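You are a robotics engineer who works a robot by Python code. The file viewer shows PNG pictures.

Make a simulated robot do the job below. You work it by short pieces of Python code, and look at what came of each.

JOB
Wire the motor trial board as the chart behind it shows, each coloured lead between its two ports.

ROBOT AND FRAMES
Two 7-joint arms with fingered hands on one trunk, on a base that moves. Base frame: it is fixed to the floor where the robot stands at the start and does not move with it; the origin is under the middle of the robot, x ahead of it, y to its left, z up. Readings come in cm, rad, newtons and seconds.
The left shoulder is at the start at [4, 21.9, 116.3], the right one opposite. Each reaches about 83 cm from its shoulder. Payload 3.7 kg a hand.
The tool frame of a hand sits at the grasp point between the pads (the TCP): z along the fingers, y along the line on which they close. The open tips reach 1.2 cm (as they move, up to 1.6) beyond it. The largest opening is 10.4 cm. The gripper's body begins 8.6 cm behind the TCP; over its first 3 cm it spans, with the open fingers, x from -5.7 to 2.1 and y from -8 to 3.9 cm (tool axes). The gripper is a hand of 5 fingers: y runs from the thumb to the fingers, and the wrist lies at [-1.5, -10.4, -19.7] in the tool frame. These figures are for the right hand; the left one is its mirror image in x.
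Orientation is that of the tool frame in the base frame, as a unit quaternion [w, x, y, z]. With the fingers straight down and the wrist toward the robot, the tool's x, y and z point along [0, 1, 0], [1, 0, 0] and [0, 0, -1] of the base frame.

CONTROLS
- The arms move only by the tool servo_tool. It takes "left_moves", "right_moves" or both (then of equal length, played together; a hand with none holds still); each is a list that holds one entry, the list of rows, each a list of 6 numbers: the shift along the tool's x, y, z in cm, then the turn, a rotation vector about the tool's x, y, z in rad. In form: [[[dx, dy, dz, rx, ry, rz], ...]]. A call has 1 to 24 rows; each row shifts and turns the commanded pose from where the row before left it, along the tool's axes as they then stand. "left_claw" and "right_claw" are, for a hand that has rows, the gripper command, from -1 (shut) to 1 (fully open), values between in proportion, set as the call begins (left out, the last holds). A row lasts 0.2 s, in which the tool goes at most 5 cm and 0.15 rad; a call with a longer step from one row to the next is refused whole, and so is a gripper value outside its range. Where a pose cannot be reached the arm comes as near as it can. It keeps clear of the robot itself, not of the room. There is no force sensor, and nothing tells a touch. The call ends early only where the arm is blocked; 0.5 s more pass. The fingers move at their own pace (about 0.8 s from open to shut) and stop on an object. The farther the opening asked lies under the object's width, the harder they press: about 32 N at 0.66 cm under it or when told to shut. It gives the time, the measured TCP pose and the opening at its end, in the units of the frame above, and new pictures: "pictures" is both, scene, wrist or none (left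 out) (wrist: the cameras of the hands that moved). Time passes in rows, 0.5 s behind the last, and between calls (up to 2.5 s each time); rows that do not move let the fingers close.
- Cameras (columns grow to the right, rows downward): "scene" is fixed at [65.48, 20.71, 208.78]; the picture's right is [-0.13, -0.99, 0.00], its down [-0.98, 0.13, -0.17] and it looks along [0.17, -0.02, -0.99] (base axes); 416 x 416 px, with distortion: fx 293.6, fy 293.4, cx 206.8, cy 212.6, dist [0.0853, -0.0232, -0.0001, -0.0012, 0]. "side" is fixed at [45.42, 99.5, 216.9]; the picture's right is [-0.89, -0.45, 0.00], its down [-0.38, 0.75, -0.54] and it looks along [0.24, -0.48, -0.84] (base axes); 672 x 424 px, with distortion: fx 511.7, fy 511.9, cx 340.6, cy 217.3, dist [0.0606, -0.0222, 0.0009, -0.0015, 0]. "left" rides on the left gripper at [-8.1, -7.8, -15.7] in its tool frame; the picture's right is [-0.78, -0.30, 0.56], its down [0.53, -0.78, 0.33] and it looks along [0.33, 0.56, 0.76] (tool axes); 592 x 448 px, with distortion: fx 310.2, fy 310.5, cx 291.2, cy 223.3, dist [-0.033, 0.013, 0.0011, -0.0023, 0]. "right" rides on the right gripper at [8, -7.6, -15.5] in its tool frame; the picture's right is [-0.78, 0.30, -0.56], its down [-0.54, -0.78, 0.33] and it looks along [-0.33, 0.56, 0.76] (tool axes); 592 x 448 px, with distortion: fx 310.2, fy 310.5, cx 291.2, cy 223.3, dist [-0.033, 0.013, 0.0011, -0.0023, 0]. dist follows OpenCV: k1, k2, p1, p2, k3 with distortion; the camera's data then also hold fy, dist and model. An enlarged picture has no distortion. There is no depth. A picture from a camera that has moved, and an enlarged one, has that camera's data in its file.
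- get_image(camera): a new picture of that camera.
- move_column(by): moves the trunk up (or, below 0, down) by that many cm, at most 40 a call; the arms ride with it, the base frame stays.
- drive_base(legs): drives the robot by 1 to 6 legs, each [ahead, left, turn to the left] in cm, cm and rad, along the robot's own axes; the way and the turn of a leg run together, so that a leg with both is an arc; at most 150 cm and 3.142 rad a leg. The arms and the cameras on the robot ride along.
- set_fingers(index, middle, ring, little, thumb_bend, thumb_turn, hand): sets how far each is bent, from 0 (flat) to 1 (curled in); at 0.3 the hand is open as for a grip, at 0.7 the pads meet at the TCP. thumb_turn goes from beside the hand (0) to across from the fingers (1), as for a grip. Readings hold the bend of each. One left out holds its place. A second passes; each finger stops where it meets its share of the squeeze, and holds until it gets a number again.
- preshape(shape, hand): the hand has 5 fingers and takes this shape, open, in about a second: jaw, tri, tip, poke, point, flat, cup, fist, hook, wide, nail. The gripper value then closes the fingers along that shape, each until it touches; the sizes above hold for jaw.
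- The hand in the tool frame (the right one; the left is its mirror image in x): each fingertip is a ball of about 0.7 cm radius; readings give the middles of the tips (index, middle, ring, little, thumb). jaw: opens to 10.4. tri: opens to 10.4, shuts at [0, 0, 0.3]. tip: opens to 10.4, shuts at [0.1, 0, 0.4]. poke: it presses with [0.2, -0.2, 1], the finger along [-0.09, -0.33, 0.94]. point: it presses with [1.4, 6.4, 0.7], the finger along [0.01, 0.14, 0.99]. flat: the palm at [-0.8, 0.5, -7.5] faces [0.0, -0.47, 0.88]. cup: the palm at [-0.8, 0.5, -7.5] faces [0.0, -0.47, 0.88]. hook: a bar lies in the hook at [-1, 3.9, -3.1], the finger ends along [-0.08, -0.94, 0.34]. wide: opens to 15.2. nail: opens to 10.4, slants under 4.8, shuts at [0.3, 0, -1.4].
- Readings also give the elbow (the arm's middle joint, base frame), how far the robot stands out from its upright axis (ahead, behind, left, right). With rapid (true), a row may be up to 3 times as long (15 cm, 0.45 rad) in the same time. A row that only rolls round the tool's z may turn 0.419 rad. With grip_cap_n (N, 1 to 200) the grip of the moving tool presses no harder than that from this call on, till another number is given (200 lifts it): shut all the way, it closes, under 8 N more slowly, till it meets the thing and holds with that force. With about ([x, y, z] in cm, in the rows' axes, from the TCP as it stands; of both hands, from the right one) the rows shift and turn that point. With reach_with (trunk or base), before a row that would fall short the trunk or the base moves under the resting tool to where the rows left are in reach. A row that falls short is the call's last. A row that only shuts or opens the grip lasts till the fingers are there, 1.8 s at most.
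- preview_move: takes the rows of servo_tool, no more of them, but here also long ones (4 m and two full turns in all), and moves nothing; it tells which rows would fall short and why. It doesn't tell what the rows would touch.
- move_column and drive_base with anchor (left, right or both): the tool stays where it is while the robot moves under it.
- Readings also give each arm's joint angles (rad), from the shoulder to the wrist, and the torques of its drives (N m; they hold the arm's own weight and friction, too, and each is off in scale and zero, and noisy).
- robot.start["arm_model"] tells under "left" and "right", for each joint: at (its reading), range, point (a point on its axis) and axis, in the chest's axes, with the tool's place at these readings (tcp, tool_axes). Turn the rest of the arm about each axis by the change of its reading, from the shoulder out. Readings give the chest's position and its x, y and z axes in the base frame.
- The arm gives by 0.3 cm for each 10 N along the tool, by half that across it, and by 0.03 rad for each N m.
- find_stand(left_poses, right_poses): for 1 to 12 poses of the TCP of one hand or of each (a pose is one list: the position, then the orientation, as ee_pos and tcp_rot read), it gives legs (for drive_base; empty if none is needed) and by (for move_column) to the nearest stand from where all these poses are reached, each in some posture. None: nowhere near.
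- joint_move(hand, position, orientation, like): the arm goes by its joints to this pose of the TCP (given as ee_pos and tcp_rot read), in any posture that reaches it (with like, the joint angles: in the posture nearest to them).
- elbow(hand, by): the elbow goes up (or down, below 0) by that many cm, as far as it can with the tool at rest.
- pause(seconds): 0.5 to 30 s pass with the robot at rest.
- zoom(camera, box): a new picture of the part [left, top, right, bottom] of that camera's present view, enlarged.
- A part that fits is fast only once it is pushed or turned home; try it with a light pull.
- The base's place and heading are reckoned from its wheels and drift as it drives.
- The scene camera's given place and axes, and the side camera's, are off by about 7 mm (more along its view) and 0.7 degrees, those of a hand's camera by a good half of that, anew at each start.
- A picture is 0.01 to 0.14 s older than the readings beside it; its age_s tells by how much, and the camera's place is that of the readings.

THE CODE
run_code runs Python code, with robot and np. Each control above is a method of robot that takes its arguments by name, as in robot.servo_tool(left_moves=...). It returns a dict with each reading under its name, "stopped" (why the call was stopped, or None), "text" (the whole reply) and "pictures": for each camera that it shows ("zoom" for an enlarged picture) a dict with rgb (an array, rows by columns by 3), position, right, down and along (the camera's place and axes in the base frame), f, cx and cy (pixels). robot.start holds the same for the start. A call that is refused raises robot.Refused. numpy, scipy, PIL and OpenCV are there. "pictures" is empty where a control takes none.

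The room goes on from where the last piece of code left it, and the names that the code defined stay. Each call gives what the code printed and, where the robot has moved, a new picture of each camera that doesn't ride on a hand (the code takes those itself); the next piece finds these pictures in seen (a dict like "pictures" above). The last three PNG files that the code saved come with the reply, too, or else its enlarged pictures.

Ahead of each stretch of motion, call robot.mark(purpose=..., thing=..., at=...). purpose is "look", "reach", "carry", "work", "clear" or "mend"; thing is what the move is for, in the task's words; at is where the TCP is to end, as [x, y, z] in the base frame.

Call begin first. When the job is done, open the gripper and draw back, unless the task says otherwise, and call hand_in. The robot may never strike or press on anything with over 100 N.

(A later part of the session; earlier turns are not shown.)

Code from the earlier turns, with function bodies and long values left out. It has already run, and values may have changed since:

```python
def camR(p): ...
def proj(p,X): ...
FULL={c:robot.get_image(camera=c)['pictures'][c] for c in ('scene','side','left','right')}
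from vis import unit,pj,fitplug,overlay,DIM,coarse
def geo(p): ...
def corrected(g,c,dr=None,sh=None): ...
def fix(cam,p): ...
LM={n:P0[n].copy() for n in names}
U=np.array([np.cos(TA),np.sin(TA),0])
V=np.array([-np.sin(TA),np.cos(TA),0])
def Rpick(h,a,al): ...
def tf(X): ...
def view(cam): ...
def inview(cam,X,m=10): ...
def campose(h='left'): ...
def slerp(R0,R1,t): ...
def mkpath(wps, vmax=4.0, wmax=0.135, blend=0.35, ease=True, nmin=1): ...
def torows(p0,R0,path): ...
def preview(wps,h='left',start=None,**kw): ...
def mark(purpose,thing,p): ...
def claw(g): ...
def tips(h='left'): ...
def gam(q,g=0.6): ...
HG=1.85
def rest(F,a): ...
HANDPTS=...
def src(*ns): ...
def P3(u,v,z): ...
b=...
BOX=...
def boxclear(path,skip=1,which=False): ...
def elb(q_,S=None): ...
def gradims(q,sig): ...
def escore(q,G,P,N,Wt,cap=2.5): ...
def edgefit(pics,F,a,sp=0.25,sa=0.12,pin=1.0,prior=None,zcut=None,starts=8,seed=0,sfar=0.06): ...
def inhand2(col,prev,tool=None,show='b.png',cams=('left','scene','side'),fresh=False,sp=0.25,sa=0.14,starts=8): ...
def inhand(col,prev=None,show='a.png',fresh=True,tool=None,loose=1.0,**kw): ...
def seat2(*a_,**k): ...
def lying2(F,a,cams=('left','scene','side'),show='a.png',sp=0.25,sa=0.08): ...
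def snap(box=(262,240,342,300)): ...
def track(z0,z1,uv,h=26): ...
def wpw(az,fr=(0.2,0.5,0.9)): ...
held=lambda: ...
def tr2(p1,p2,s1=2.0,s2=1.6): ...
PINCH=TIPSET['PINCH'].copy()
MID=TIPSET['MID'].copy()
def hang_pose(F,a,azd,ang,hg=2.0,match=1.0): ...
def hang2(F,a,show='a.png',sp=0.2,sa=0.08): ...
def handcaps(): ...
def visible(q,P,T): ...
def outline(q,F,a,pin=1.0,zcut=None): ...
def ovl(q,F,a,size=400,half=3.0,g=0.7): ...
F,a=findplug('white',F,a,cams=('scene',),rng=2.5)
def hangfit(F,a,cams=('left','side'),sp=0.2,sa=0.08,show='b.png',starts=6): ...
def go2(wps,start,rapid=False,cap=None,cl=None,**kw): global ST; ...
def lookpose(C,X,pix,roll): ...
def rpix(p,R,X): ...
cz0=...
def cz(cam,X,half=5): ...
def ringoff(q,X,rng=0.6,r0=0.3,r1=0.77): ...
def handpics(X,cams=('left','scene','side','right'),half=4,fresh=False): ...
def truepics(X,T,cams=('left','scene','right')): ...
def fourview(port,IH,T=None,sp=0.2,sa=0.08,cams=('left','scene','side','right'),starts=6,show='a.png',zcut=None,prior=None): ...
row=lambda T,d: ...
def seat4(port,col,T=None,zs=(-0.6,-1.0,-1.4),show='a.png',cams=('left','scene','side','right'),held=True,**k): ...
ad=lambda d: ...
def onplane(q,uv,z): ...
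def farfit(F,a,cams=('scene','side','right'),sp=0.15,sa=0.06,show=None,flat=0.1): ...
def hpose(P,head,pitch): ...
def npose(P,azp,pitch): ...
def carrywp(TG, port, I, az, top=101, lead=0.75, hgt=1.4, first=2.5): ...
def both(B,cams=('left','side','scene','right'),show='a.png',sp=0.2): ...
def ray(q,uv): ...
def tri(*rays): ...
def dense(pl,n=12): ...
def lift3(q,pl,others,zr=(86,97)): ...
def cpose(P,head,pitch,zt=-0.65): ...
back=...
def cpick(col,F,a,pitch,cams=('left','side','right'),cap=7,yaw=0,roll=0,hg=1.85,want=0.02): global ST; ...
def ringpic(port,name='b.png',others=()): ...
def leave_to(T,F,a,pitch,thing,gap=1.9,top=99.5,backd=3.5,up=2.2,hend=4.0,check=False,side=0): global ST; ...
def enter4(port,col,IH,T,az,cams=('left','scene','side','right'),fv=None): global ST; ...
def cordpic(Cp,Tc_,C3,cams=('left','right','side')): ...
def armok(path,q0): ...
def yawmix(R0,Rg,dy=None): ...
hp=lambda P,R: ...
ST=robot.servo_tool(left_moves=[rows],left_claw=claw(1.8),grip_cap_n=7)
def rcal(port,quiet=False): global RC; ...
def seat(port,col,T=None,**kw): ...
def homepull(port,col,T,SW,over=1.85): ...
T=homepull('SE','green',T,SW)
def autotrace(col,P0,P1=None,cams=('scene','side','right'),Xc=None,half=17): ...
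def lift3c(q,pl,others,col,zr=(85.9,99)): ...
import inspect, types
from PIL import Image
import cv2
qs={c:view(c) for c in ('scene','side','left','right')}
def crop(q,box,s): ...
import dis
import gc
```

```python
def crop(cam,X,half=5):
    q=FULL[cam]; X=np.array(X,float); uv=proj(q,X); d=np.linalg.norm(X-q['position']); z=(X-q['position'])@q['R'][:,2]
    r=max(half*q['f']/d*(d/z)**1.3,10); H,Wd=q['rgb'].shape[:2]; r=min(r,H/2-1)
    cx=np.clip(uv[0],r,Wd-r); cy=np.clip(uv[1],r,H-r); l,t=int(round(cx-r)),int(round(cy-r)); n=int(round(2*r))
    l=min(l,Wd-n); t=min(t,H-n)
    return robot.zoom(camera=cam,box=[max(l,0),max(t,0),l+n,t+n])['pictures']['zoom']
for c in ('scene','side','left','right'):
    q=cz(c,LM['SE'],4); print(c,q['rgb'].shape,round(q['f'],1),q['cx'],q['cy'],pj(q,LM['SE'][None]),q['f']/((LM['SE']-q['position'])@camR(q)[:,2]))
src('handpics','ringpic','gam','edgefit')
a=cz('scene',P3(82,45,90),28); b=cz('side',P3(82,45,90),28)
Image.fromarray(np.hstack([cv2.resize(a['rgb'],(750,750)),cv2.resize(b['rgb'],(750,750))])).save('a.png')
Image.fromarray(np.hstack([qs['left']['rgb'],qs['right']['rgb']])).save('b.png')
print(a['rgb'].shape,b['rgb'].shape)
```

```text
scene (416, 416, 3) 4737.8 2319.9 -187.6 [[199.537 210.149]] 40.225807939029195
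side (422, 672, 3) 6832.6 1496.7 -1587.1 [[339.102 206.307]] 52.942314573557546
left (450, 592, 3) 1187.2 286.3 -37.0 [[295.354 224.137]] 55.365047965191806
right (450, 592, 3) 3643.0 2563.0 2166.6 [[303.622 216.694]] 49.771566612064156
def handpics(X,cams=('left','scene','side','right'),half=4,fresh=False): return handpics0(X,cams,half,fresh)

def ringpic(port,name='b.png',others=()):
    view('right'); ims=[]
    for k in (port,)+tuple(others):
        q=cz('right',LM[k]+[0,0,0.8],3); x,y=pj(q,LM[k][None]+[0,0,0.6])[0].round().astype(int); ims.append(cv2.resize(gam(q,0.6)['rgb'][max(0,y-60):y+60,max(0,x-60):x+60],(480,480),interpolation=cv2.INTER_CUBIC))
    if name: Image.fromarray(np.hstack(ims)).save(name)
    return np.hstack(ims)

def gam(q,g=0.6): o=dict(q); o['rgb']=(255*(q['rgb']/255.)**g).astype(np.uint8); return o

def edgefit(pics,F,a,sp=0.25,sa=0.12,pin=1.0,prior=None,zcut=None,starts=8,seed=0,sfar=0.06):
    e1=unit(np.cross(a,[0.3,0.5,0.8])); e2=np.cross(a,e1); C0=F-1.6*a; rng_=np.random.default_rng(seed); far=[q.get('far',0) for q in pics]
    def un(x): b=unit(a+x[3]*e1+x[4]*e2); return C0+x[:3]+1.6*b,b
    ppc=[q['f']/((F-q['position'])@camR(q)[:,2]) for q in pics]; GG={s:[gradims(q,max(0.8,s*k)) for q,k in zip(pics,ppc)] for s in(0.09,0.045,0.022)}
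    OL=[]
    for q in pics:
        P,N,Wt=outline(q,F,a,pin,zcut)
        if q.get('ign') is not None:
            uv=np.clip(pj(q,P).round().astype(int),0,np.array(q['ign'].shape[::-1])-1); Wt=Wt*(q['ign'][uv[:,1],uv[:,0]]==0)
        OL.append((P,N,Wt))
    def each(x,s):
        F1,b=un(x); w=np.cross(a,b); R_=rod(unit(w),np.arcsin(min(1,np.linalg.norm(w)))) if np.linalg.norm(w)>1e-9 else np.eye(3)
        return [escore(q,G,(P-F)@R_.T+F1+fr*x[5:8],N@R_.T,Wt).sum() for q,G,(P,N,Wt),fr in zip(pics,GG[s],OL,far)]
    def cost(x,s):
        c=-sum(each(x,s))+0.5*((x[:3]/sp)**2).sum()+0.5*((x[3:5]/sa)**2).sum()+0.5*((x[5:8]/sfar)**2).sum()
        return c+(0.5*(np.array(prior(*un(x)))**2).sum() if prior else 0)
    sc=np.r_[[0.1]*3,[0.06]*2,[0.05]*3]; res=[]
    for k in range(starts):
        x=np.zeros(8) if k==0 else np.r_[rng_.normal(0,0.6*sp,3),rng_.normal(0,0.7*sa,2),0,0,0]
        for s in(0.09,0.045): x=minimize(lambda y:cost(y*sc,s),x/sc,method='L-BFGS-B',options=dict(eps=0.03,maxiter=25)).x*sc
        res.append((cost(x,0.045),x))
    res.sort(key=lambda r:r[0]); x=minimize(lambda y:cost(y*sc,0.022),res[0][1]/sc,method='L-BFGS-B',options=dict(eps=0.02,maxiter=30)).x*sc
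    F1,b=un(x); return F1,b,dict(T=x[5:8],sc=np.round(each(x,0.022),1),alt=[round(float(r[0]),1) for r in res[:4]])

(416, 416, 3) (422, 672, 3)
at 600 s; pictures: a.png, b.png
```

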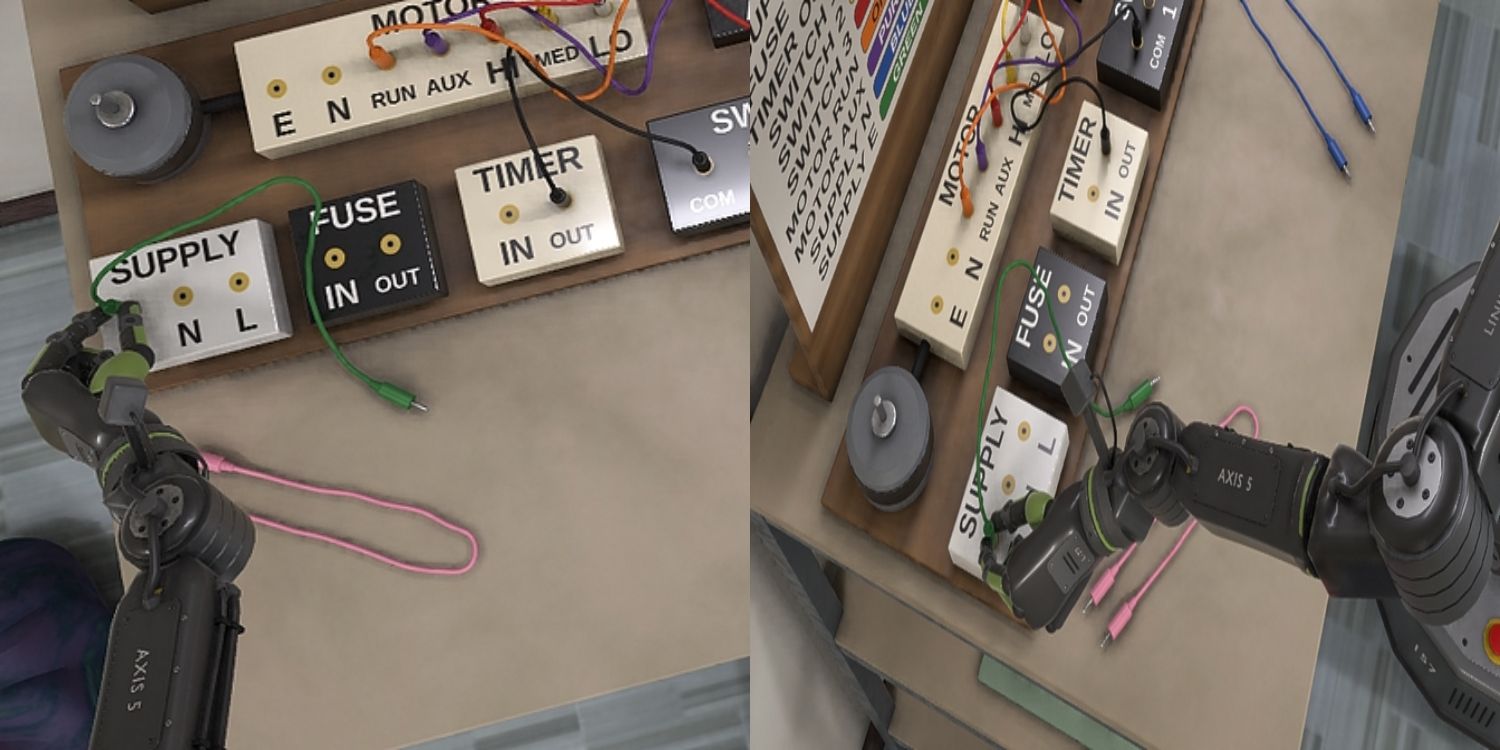

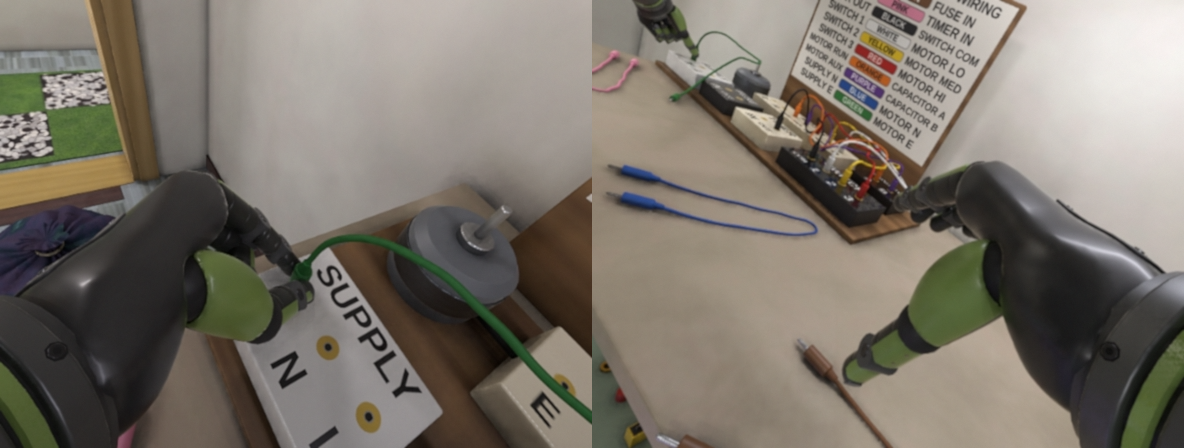

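```python
C3=np.array([P3(*p) for p in [(81.7,45.9,86.5),(83.3,47.2,86.7),(85.1,47.7,88.45),(86.6,47.8,90.4),(88.4,47.1,93.3),(90,46,96.1),(91.6,44.7,98),(95.4,44.4,98.5)]])
Cp=C3[5]*0.7+C3[6]*0.3
ims=[]
for c in ('right','side','scene'):
    q=cz(c,C3[4],11); im=cv2.resize(gam(q,0.65)['rgb'],None,fx=1.5,fy=1.5,interpolation=cv2.INTER_CUBIC)
    for P_ in C3: cv2.drawMarker(im,tuple(int(x) for x in pj(q,P_[None])[0]*1.5),(255,0,255),cv2.MARKER_CROSS,8,1)
    h_,w_=im.shape[:2]; ims.append(im[(h_-600)//2:(h_+600)//2,(w_-560)//2:(w_+560)//2])
Image.fromarray(np.hstack(ims)).save('a.png')
print('T',tf(T[0]).round(2),T[0][2],'heading',np.degrees(np.arctan2(T[1][:,2]@V,T[1][:,2]@U)),'pitch',np.degrees(np.arcsin(-T[1][2,2])))
for head in (-15,-25,-35):
    Tc=cpose(Cp,head,44); f=unit([T[1][0,2],T[1][1,2],0]); p1=T[0]-3.5*f+[0,0,2.2]; Tb=back(Tc,5.5); Tb3=back(Tc,2.5)
    wp=[(p1,T[1]),((p1+Tb[0])/2-1.0*U+[0,0,1],slerp(T[1],Tc[1],0.5)),Tb,Tb3,Tc]
    Te=cpose(P3(101,44,100),head,44)
    path=mkpath([T]+wp+[Te],vmax=3.5); print(head,len(path),armok(path,ST['left_joint angles']),boxclear(path[2:],1,True),preview(wp+[Te],start=T)['text'].split('\n')[0][:150])
print(Tc[1].T@unit(C3[6]-C3[4]))
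```

```text
T [90.72 61.53] 92.39266119509267 heading -12.117265860380671 pitch 41.82632911327225
-15 12 ('e 0.00 mg 0.17 ac 12.8@11/12', array([ 1.587,  1.349, -1.955,  1.436,  0.532, -0.948,  2.66 ])) (4.47, 0, (10, 23)) every row is in reach
-25 12 ('e 0.00 mg 0.17 ac 13.1@11/12', array([ 1.615,  1.411, -1.986,  1.43 ,  0.542, -0.743,  2.524])) (4.32, 0, (10, 23)) every row is in reach
-35 12 ('e 0.00 mg 0.17 ac 13.2@11/12', array([ 1.608,  1.454, -1.981,  1.383,  0.632, -0.527,  2.314])) (4.15, 0, (10, 23)) every row is in reach
[-0.998 -0.021 -0.063]
at 600 s; pictures: scene, side, a.png
```

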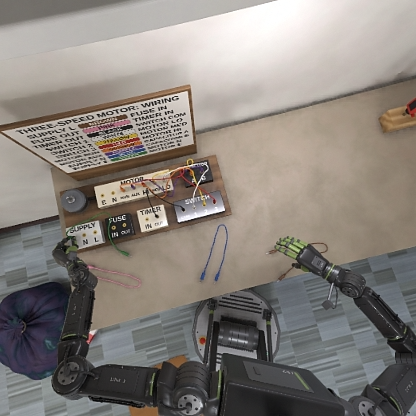

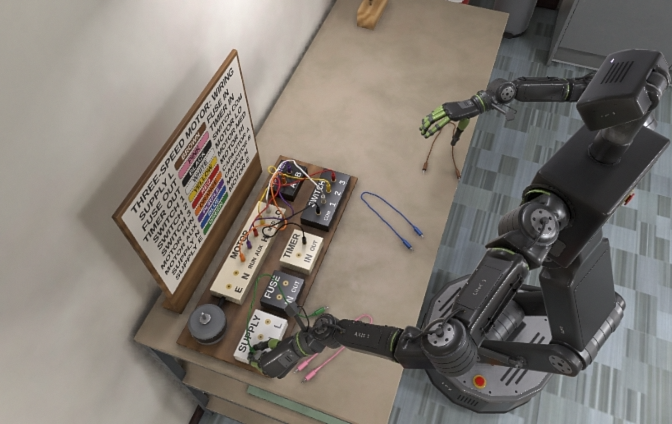

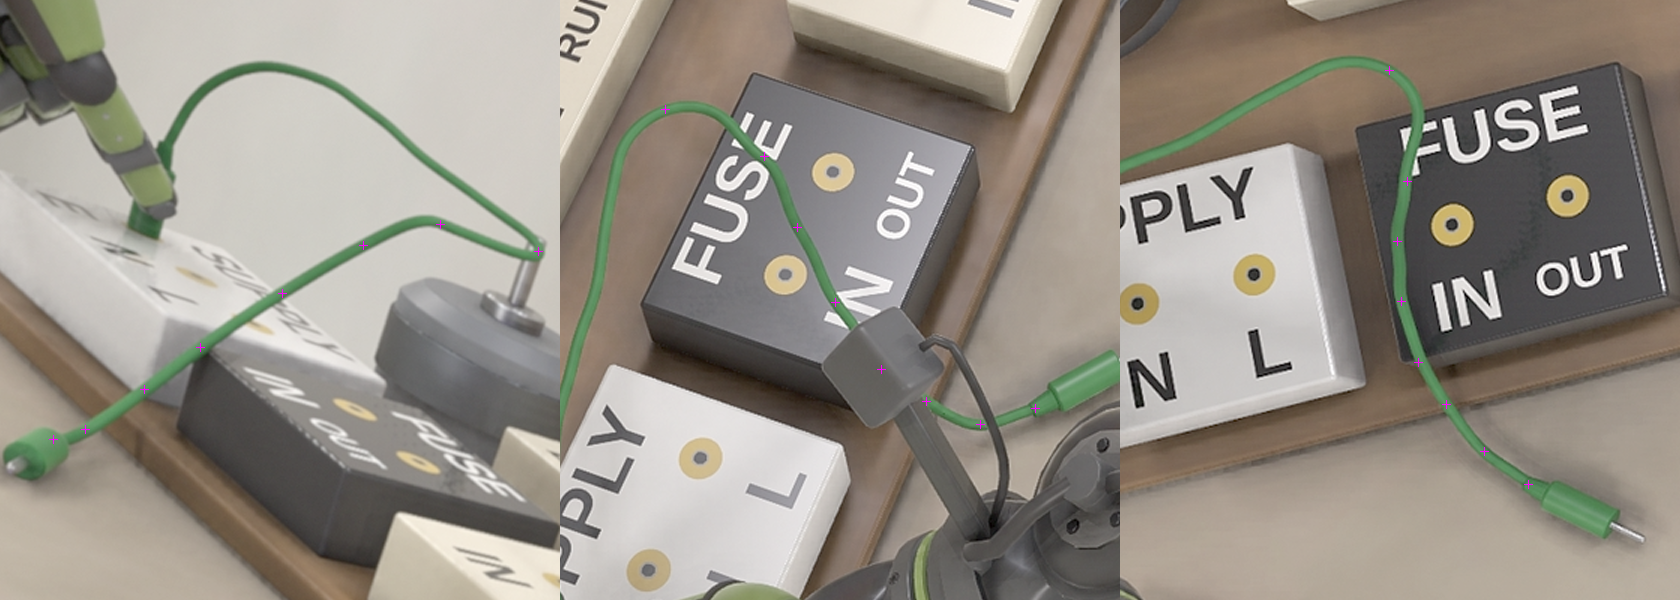

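```python
head=-30
Tc=cpose(Cp,head,44); f=unit([T[1][0,2],T[1][1,2],0]); p1=T[0]-3.5*f+[0,0,2.2]; Tb=back(Tc,5.0); Tb3=back(Tc,2.5)
wp=[(p1,T[1]),((p1+Tb[0])/2-1.2*U+[0,0,1],slerp(T[1],Tc[1],0.5)),Tb,Tb3,Tc]
path=mkpath([T]+wp,vmax=3.0); print(len(path),armok(path,ST['left_joint angles']))
mark('reach','green lead (its cord, to raise the second plug)',Tc[0])
ST=robot.servo_tool(left_moves=[[[0.]*6]+torows(*T,path)],left_claw=claw(2.4),grip_cap_n=200); print(ST['stopped'],ST['clock'],tips())
view('left'); Tn=campose(); cordpic(Cp,Tn,C3)
Image.fromarray(ringpic('SE',None,('SN',))).save('b.png')
```

```text
10 ('e 0.00 mg 0.16 ac 13.9@0/10', array([ 1.746,  1.738, -2.191,  1.784,  0.286, -0.708,  2.602]))
None 603.7 (array([-0.02,  2.01,  0.32]), array([-0.01, -2.11,  0.17]))
at 604 s; pictures: scene, side, a.png, b.png
```

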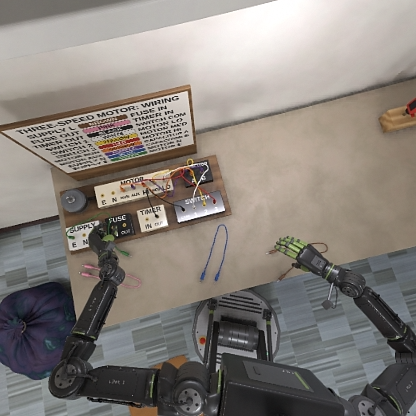

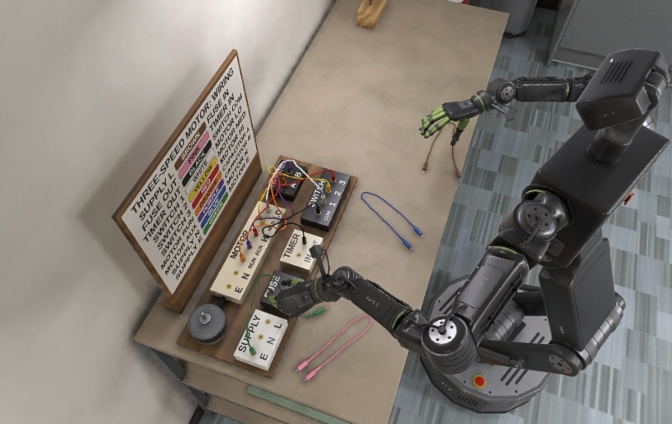

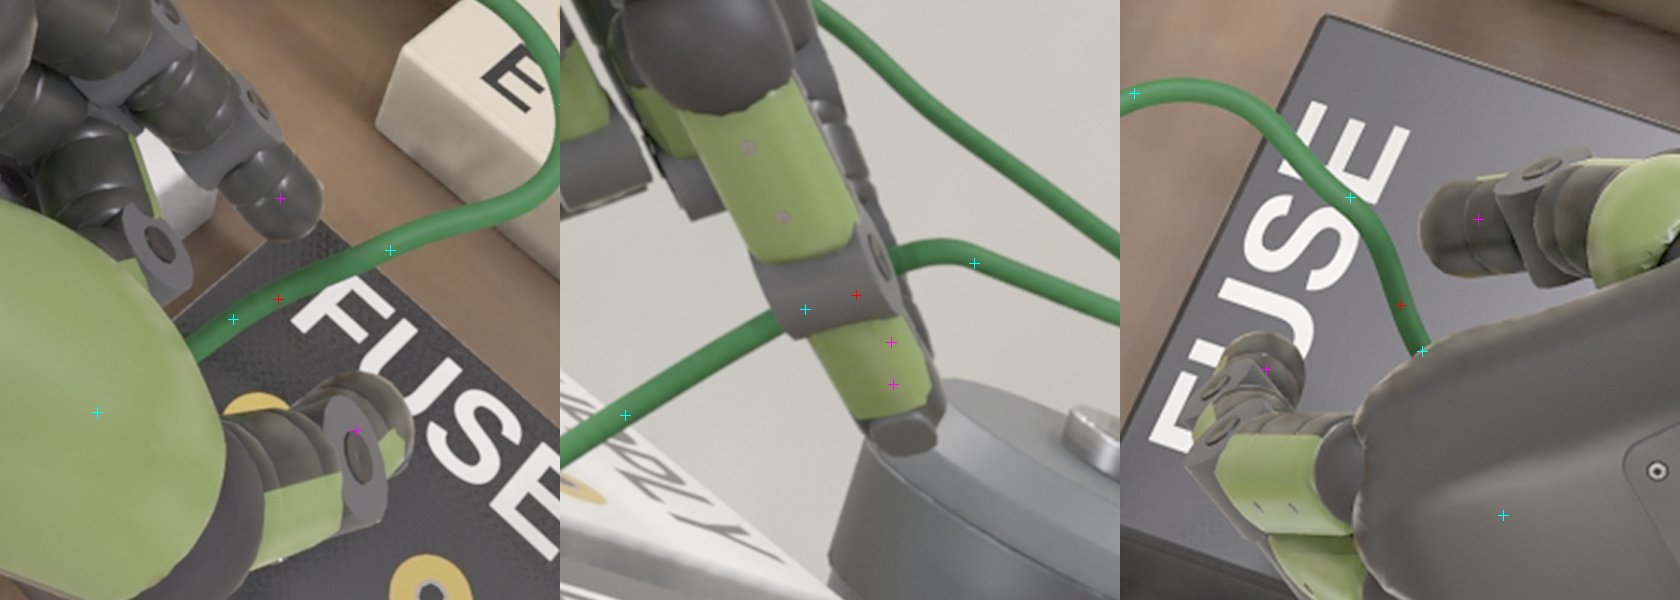

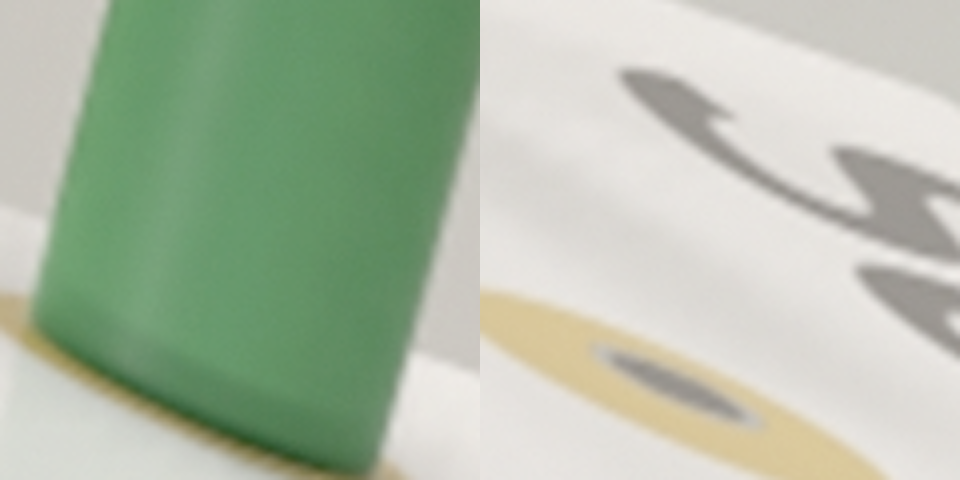

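```python
def crop(cam,X,half=5):
    q=FULL[cam]; X=np.array(X,float); uv=proj(q,X); d=np.linalg.norm(X-q['position']); z=(X-q['position'])@q['R'][:,2]
    H,Wd=q['rgb'].shape[:2]; r=max(half*q['f']/d*(d/z)**1.3,H/12); r=min(r,H/2-1)
    cx=np.clip(uv[0],r,Wd-r); cy=np.clip(uv[1],r,H-r); l,t=int(round(cx-r)),int(round(cy-r)); n=int(round(2*r))
    l=min(l,Wd-n); t=min(t,H-n)
    return robot.zoom(camera=cam,box=[max(l,0),max(t,0),l+n,t+n])['pictures']['zoom']
Te=cpose(P3(99,44.5,100),head,44)
mark('work','green lead: draw the cord back to raise the second plug',Te[0])
ST=robot.servo_tool(left_moves=[[[0.]*6]],left_claw=-1,grip_cap_n=5); print(ST['left_finger_gap'],tips())
go2([cpose(P3(93.5,45.2,99.8),head,44),Te],Tc,vmax=2.0)
for c in ('scene','side','right','left'): view(c)
def look(X,half=10,cams=('right','side','scene','left'),pts=(),name='a.png',w=420,h=450):
    ims=[]
    for c in cams:
        q=cz(c,X,half); im=gam(q,0.65)['rgb'].copy()
        for P_ in pts: cv2.drawMarker(im,tuple(int(x) for x in pj(q,np.array(P_)[None])[0]),(255,0,255),cv2.MARKER_CROSS,8,1)
        h_,w_=im.shape[:2]; m=min(h_,w_); im=im[(h_-m)//2:(h_+m)//2,(w_-m)//2:(w_+m)//2]; ims.append(cv2.resize(im,(w,w),interpolation=cv2.INTER_CUBIC))
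    im=np.hstack(ims)
    if name: Image.fromarray(im).save(name)
    return im
look(P3(88,45,92),13);
```

```text
0.0 (array([-0.19,  0.34,  0.36]), array([ 0.01, -0.64,  0.3 ]))
go2 6 rows; off [0.32 0.3  0.13] gap 0.0 clock 606.8 q [ 1.72  1.5  -2.08  1.5   0.55 -0.66  2.44] (array([-0.25,  0.12,  0.3 ]), array([ 0.03, -0.94,  0.36]))
at 607 s; pictures: scene, side, a.png
```

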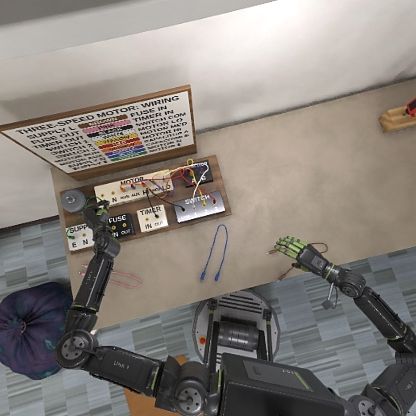

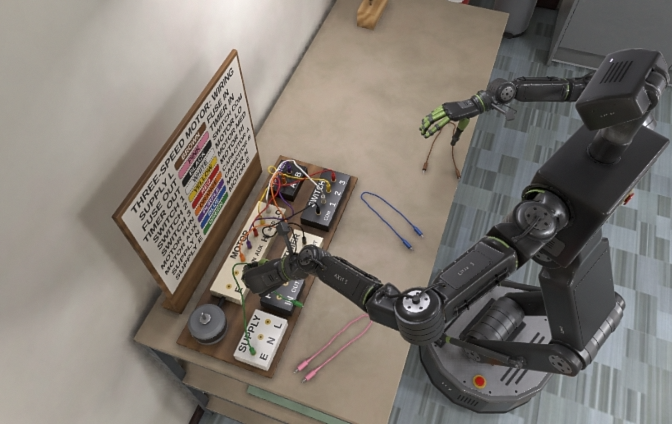

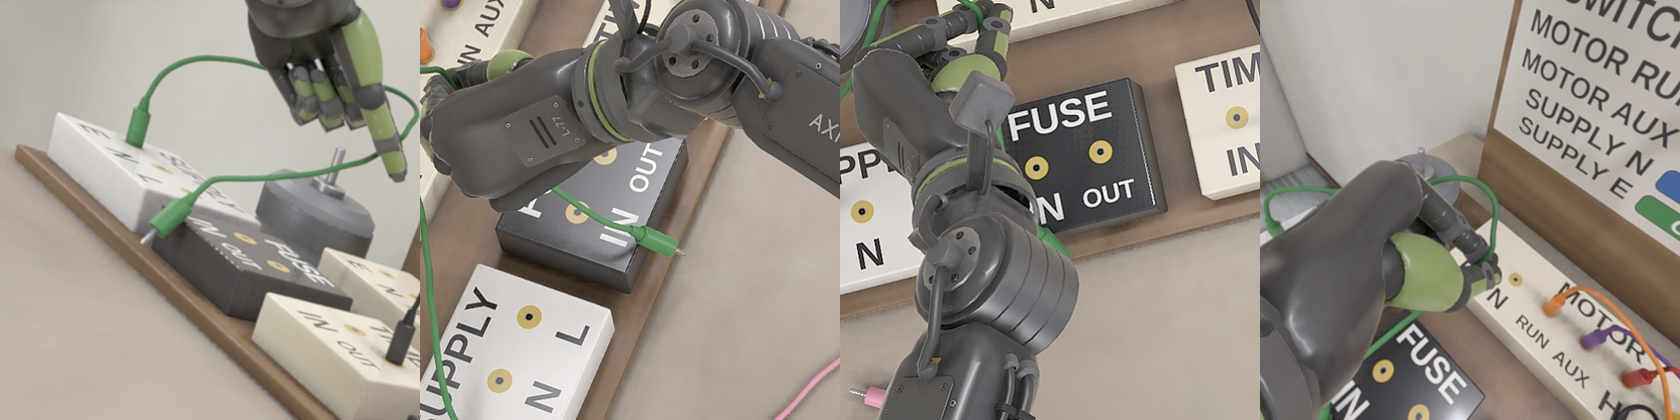

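```python
Xc=P3(86,44.5,89.5)
Q={c:cz(c,Xc,5) for c in ('right','side','scene')}
def grid(q,step=50,g=0.65,s=1.0):
    im=gam(q,g)['rgb'].copy()
    if s!=1: im=cv2.resize(im,None,fx=s,fy=s,interpolation=cv2.INTER_CUBIC)
    for x in range(0,q['rgb'].shape[1],step): cv2.line(im,(int(x*s),0),(int(x*s),8),(255,0,0),1); cv2.putText(im,str(x),(int(x*s)+2,18),0,0.35,(255,0,0),1)
    for y in range(0,q['rgb'].shape[0],step): cv2.line(im,(0,int(y*s)),(8,int(y*s)),(255,0,0),1); cv2.putText(im,str(y),(10,int(y*s)+4),0,0.35,(255,0,0),1)
    return im
im=np.zeros((450,592+672,3),np.uint8); im[:450,:592]=grid(Q['right'])[:450]; s_=grid(Q['side']); im[:s_.shape[0],592:]=s_
Image.fromarray(im).save('a.png')
```

```text
at 607 s; pictures: a.png
```

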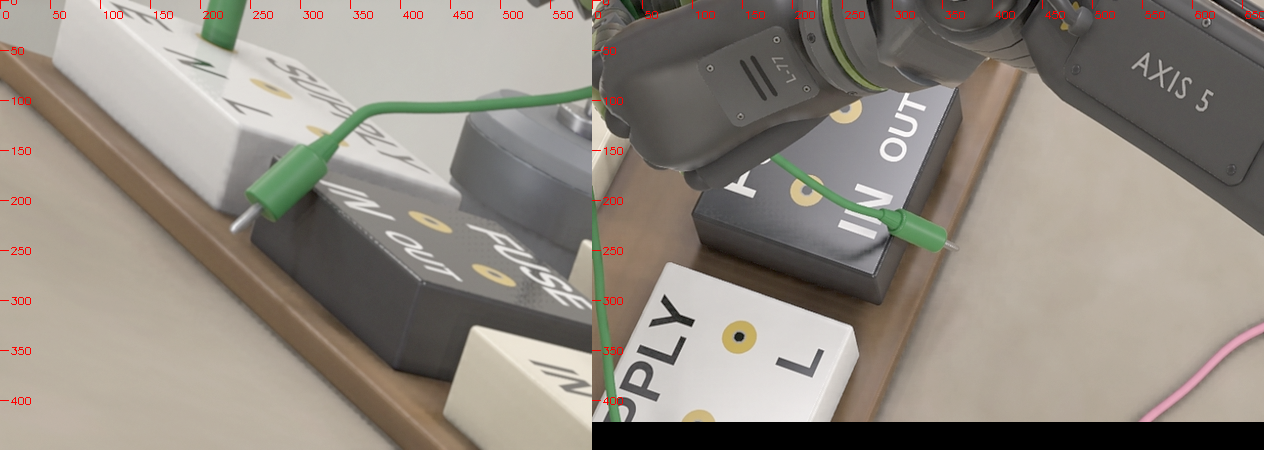

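```python
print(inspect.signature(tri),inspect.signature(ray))
rcal('FO')
Q={c:cz(c,Xc,5) for c in ('right','side','scene')}
pin=tri(ray(Q['right'],(233,231)),ray(Q['side'],(959-592,249))); rear=tri(ray(Q['right'],(308,161)),ray(Q['side'],(897-592,222)))
print(pin,rear)
```

```text
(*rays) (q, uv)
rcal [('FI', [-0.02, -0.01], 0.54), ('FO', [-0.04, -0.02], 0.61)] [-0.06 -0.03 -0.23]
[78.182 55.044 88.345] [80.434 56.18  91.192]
at 607 s; pictures: 3387_zoom.png, 3388_zoom.png, 3389_zoom.png
```

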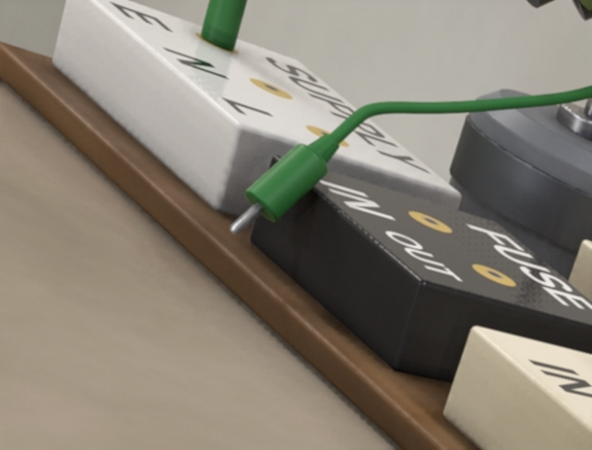

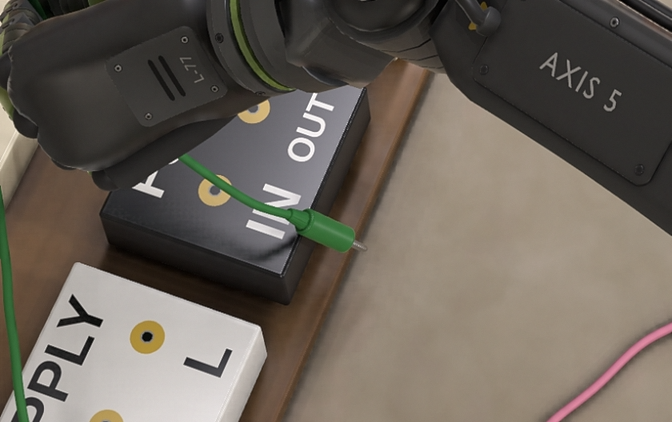

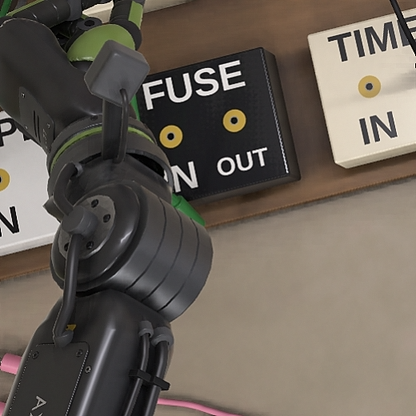

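```python
a0=unit(pin-rear); print(tf(pin),pin[2],tf(rear),rear[2],'az',np.degrees(np.arctan2(a0@V,a0@U)),'tilt',np.degrees(np.arcsin(a0[2])),np.linalg.norm(pin-rear))
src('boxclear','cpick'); print(HG,PINCH,MID)
```

```text
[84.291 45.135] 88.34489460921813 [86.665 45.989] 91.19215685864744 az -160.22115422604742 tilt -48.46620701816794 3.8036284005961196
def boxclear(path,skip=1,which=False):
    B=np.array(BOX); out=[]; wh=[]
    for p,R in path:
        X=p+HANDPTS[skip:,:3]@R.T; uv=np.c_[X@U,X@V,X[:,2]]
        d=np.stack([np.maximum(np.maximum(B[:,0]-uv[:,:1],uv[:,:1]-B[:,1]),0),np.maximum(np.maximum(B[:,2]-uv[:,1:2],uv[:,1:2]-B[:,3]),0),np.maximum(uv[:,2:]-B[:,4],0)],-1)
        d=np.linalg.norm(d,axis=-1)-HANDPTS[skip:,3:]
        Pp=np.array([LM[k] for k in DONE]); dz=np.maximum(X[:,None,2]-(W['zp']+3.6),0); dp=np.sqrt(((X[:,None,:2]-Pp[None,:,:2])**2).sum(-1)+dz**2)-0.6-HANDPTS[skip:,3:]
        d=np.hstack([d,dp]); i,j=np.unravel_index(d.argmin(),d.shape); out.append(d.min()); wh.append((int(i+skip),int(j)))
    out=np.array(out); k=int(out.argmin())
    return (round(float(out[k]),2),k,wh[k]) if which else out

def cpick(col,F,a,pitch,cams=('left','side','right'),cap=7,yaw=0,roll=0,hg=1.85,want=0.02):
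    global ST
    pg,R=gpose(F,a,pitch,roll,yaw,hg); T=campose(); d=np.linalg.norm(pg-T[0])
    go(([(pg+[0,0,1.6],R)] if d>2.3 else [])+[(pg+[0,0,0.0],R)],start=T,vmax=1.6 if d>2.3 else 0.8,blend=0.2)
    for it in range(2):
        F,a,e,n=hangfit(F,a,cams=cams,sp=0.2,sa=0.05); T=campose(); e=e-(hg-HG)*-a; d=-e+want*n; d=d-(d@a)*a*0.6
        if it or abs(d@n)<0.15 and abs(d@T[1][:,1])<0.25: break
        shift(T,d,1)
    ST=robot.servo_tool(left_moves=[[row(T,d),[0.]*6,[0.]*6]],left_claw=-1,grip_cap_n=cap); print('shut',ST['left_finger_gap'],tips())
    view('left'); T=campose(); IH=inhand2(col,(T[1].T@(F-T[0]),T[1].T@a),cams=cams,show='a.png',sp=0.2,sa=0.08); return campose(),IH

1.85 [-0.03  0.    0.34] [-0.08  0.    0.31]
at 607 s; pictures: none, as the robot has not moved
```

```python
T=campose(); T2=(T[0]+P3(-2.4,-0.3,0)+[0,0,-1.8],T[1]); print(P3(1,0,0))
mark('carry','green lead: lay the cord over the FUSE block',T2[0])
go2([T2],T,vmax=1.2)
for c in ('scene','side','right','left'): view(c)
look(P3(88,45,91),9);
```

```text
[0.993 0.122 0.   ]
go2 4 rows; off [ 0.08  0.09 -0.16] gap 0.0 clock 608.1 q [ 1.68  1.55 -2.09  1.58  0.43 -0.68  2.56] (array([-0.25,  0.12,  0.3 ]), array([ 0.03, -0.94,  0.36]))
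at 608 s; pictures: scene, side, a.png
```

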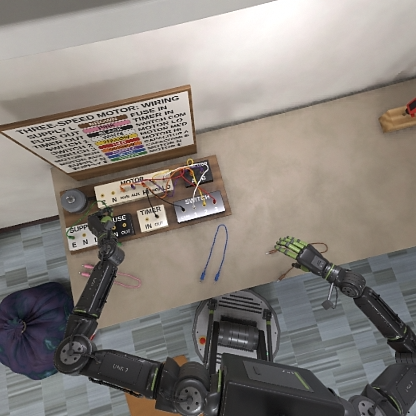

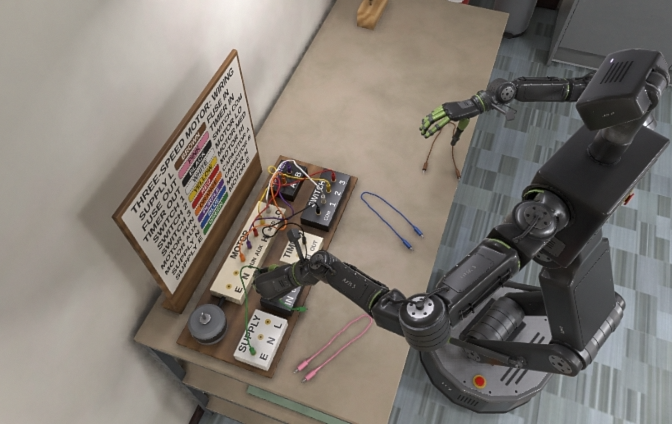

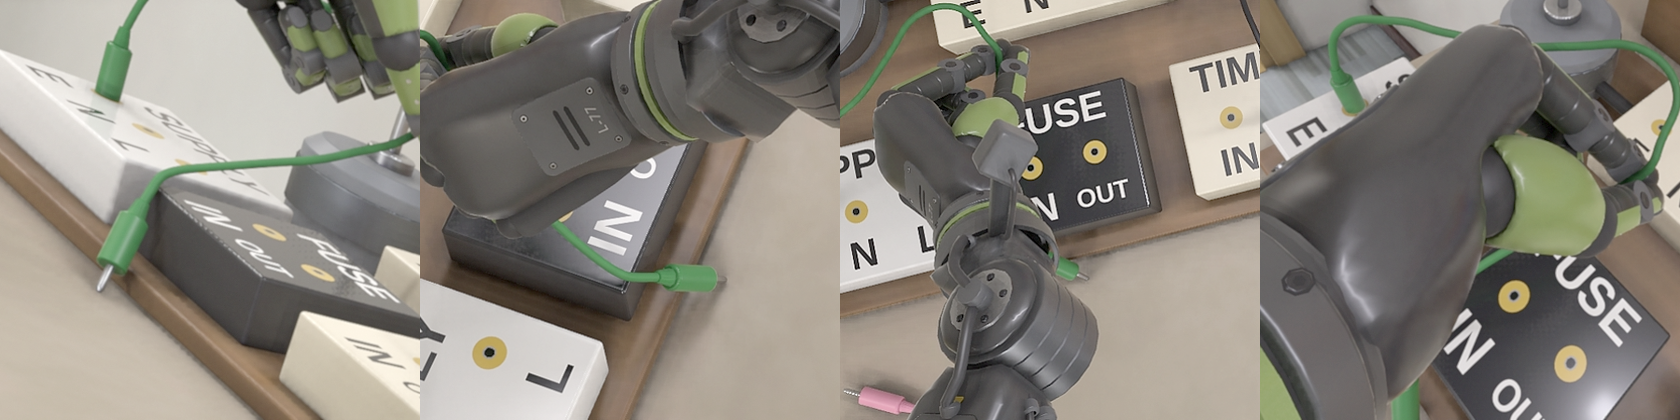

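```python
T=campose(); Tb=back(T,4.5)
mark('clear','green lead: let go of the cord',Tb[0])
rows=[[0.]*6,[0.]*6]+torows(*T,mkpath([T,Tb],vmax=2.0))
ST=robot.servo_tool(left_moves=[rows],left_claw=claw(3.5),grip_cap_n=200); print(ST['stopped'],tips())
for c in ('scene','side','right','left'): view(c)
look(P3(90,45,93),11)
Xc=P3(84,44.5,88.3); Q={c:cz(c,Xc,5) for c in ('right','side','scene')}
def pair(Q,a='right',b='side',name='b.png'):
    A,B=grid(Q[a]),grid(Q[b]); im=np.zeros((max(A.shape[0],B.shape[0]),A.shape[1]+B.shape[1],3),np.uint8); im[:A.shape[0],:A.shape[1]]=A; im[:B.shape[0],A.shape[1]:]=B; Image.fromarray(im).save(name); return A.shape[1]
print(pair(Q))
```

```text
None (array([-0.08,  2.42,  0.44]), array([-0.06, -2.6 ,  0.36]))
592
at 611 s; pictures: scene, side, a.png, b.png
```

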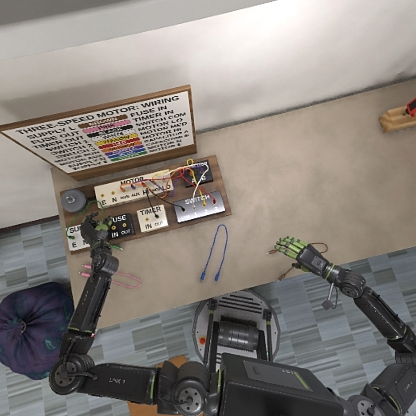

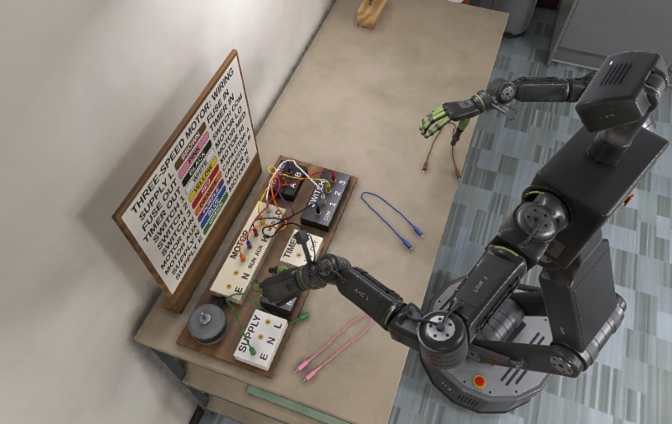

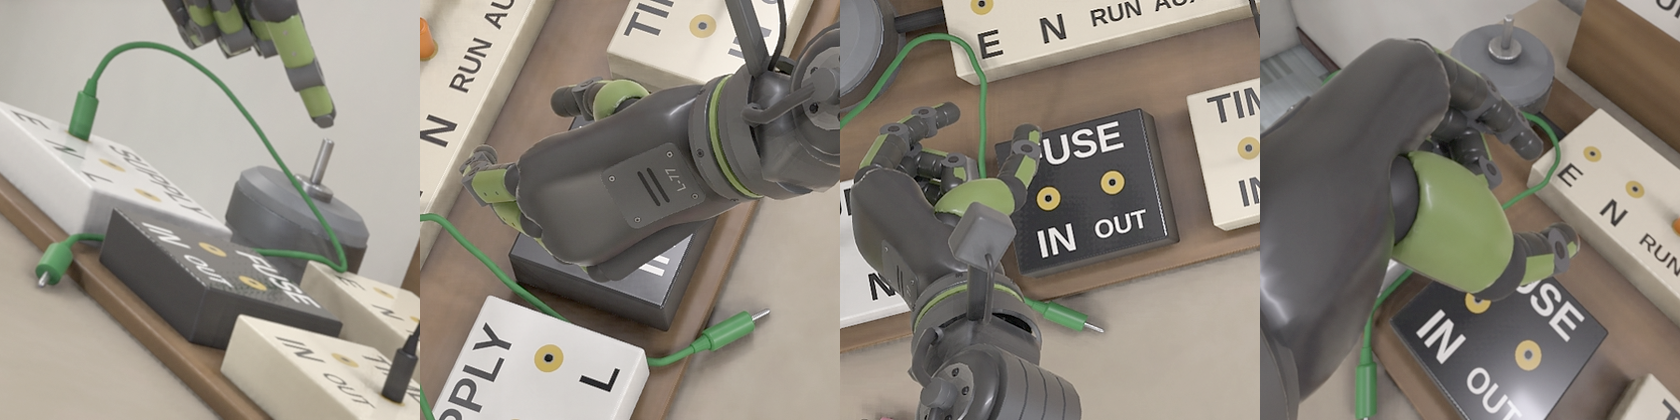

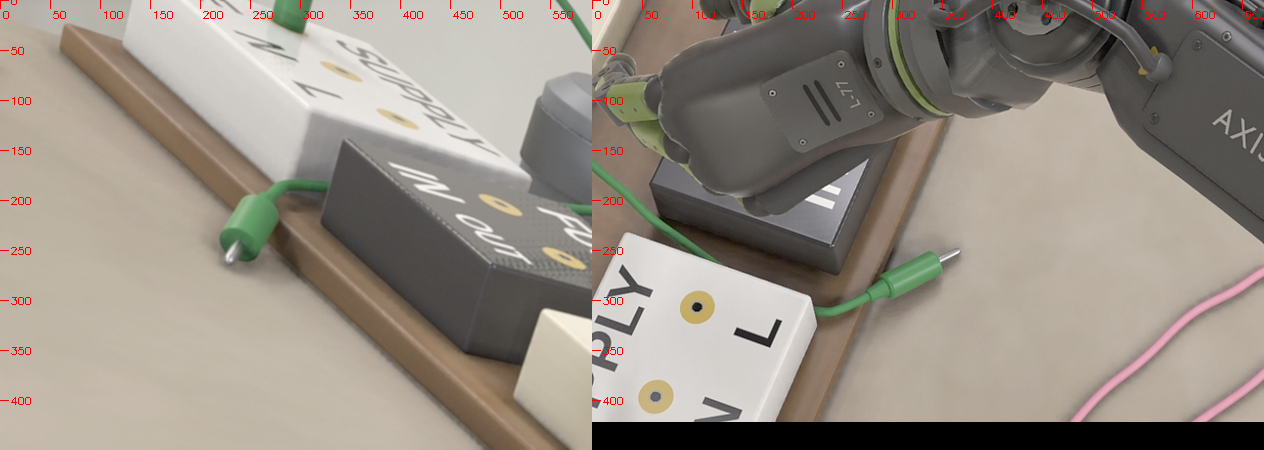

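```python
def info(F,a): print('F',tf(F).round(2),round(F[2],2),'az %.1f tilt %.1f rest %.2f pinch above table %.2f'%(np.degrees(np.arctan2(a@V,a@U)),np.degrees(np.arcsin(a[2])),rest(F,a),(F-1.85*a)[2]-85.9))
pin=tri(ray(Q['right'],(228,263)),ray(Q['side'],(959-592,251))); rear=tri(ray(Q['right'],(259,209)),ray(Q['side'],(889-592,286)))
a0=unit(pin-rear); F0=pin-1.42*a0; info(F0,a0)
F0,a0,im=farfit(F0,a0,show='a.png',flat=0.15); info(F0,a0)
```

```text
F [83.17 46.18] 86.46 az -125.5 tilt -16.6 rest -0.02 pinch above table 1.09
farfit u,v [83.12 46.05] rest -0.06 az -125.6 tilt -12.8 [55.4 67.1 58.6]
F [83.12 46.05] 86.42 az -125.6 tilt -12.8 rest -0.06 pinch above table 0.93
at 611 s; pictures: a.png
```

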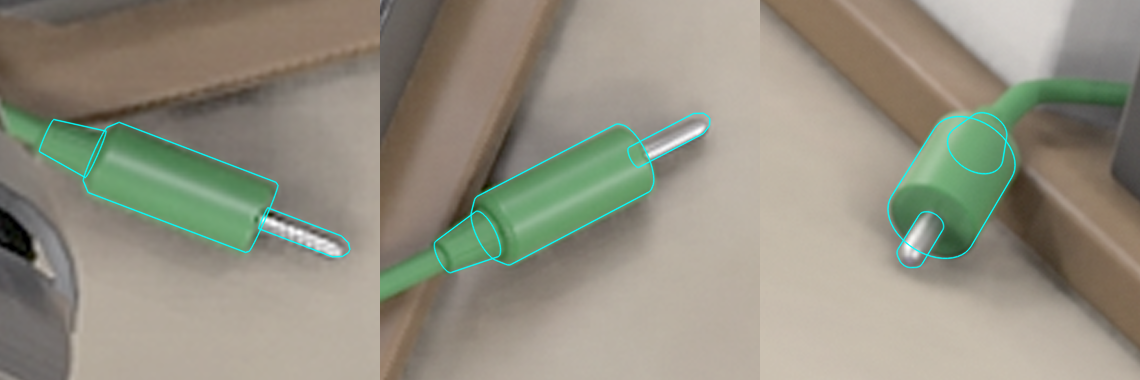

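```python
def tpose(uv,z,head,pitch,tt=(-0.01,-2.05,0.2)):
    R=Rpick('left',ad(head-180),np.radians(pitch)); return P3(uv[0],uv[1],z)-R@np.array(tt),R
T=campose()
S0=tpose((83.85,44.45),86.98,25,80)
push=[tpose((83.8,45.2),86.98,24,78),tpose((83.17,45.78),86.98,20,73),tpose((82.56,46.55),86.98,15,68),tpose((82.1,47.5),86.98,9,64)]
mix=yawmix(T[1],S0[1]); m=(T[0]+S0[0])/2; m[2]=98
wp=[(m,mix(0.5,0.5)),(S0[0]+[0,0,6.5],mix(0.92,0.92)),(S0[0]+[0,0,3.0],S0[1])]
path=mkpath([T]+wp,vmax=3.0); path2=mkpath([wp[-1],S0]+push,vmax=1.0)
print(tf(T[0]),T[0][2],len(path),armok(path+path2,ST['left_joint angles']),boxclear(path,0,True),boxclear(path2,1,True),preview(wp+[S0]+push,start=T)['text'].split('\n')[0][:150])
print(HANDPTS[:6],len(HANDPTS),BOX)
print([ (np.round(c[0],1),np.round(c[1],1),c[2]) for c in handcaps()])
```

```text
[94.457 45.688] 100.94479438238943 12 ('e 0.00 mg 0.18 ac 4.6@19/20', array([ 1.283,  1.078, -1.777,  0.856,  1.297, -1.749,  1.813])) (1.93, 11, (11, 2)) (0.2, 7, (6, 2)) every row is in reach
[[  0.    0.    0.4   0.7]
 [ -8.6  -8.5 -17.    2. ]
 [  4.2   2.5  -4.2   1. ]
 [  4.6   2.   -8.    1.3]
 [  4.5  -4.  -12.    1.6]
 [ -1.2   3.3  -7.    1.3]] 15 [(86.8, 95.8, 0.5, 20.3, 90.4), (87.0, 95.9, 24.6, 35.4, 90.4), (87.0, 95.9, 38.2, 49.0, 90.4), (87.0, 95.9, 50.4, 64.2, 90.4), (100.8, 109.8, 1.9, 13.7, 90.4), (100.8, 109.8, 18.9, 50.5, 90.4), (85.1, 112, -1.9, 66, 87.35), (55, 130, -90, 68, 85.9), (101, 110.5, 54, 63.2, 94), (105, 106.6, 57.7, 59.3, 96.6), (112.5, 125, 3, 68, 135)]
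[(array([-0.1,  2.4,  0.4]), array([-0.1,  3.4, -1.1]), 0.68), (array([-0.1,  3.4, -1.1]), array([-0.2,  3. , -3.4]), 0.8), (array([-0.2,  3. , -3.4]), array([-1.2,  3.3, -7. ]), 0.95), (array([-0.1, -2.6,  0.4]), array([-0.1, -3.6, -1.4]), 0.72), (array([-0.1, -3.6, -1.4]), array([-0.5, -3.2, -4. ]), 0.95), (array([-0.8, -3.6, -5. ]), array([-1., -4., -7.]), 1.6), (array([ 1. ,  2.4, -2.6]), array([ 0.9, -0.1, -3.2]), 0.85), (array([ 1. ,  2.4, -2.6]), array([ 0.8,  3.2, -7. ]), 1.0), (array([ 2.6,  2.4, -3.3]), array([ 2.6,  0. , -4. ]), 0.85), (array([ 2.6,  2.4, -3.3]), array([ 2.7,  2.8, -7.5]), 1.0), (array([ 4.2,  2.3, -4.2]), array([ 4.6,  2. , -8. ]), 0.95), (array([ 4.2,  2.3, -4.2]), array([ 3.9,  0. , -5. ]), 0.8), (array([-0.6,  2.2, -7.5]), array([ -0.2,  -4. , -12.5]), 1.7), (array([ 1.6,  2.2, -7.8]), array([  1.5,  -4. , -12.5]), 1.9), (array([ 3.8,  1.5, -8.2]), array([  3.5,  -4. , -12.5]), 1.8), (array([  1.5,  -5. , -13.5]), array([  1.5, -10.4, -19.7]), 3.3)]
at 611 s; pictures: scene, side
```

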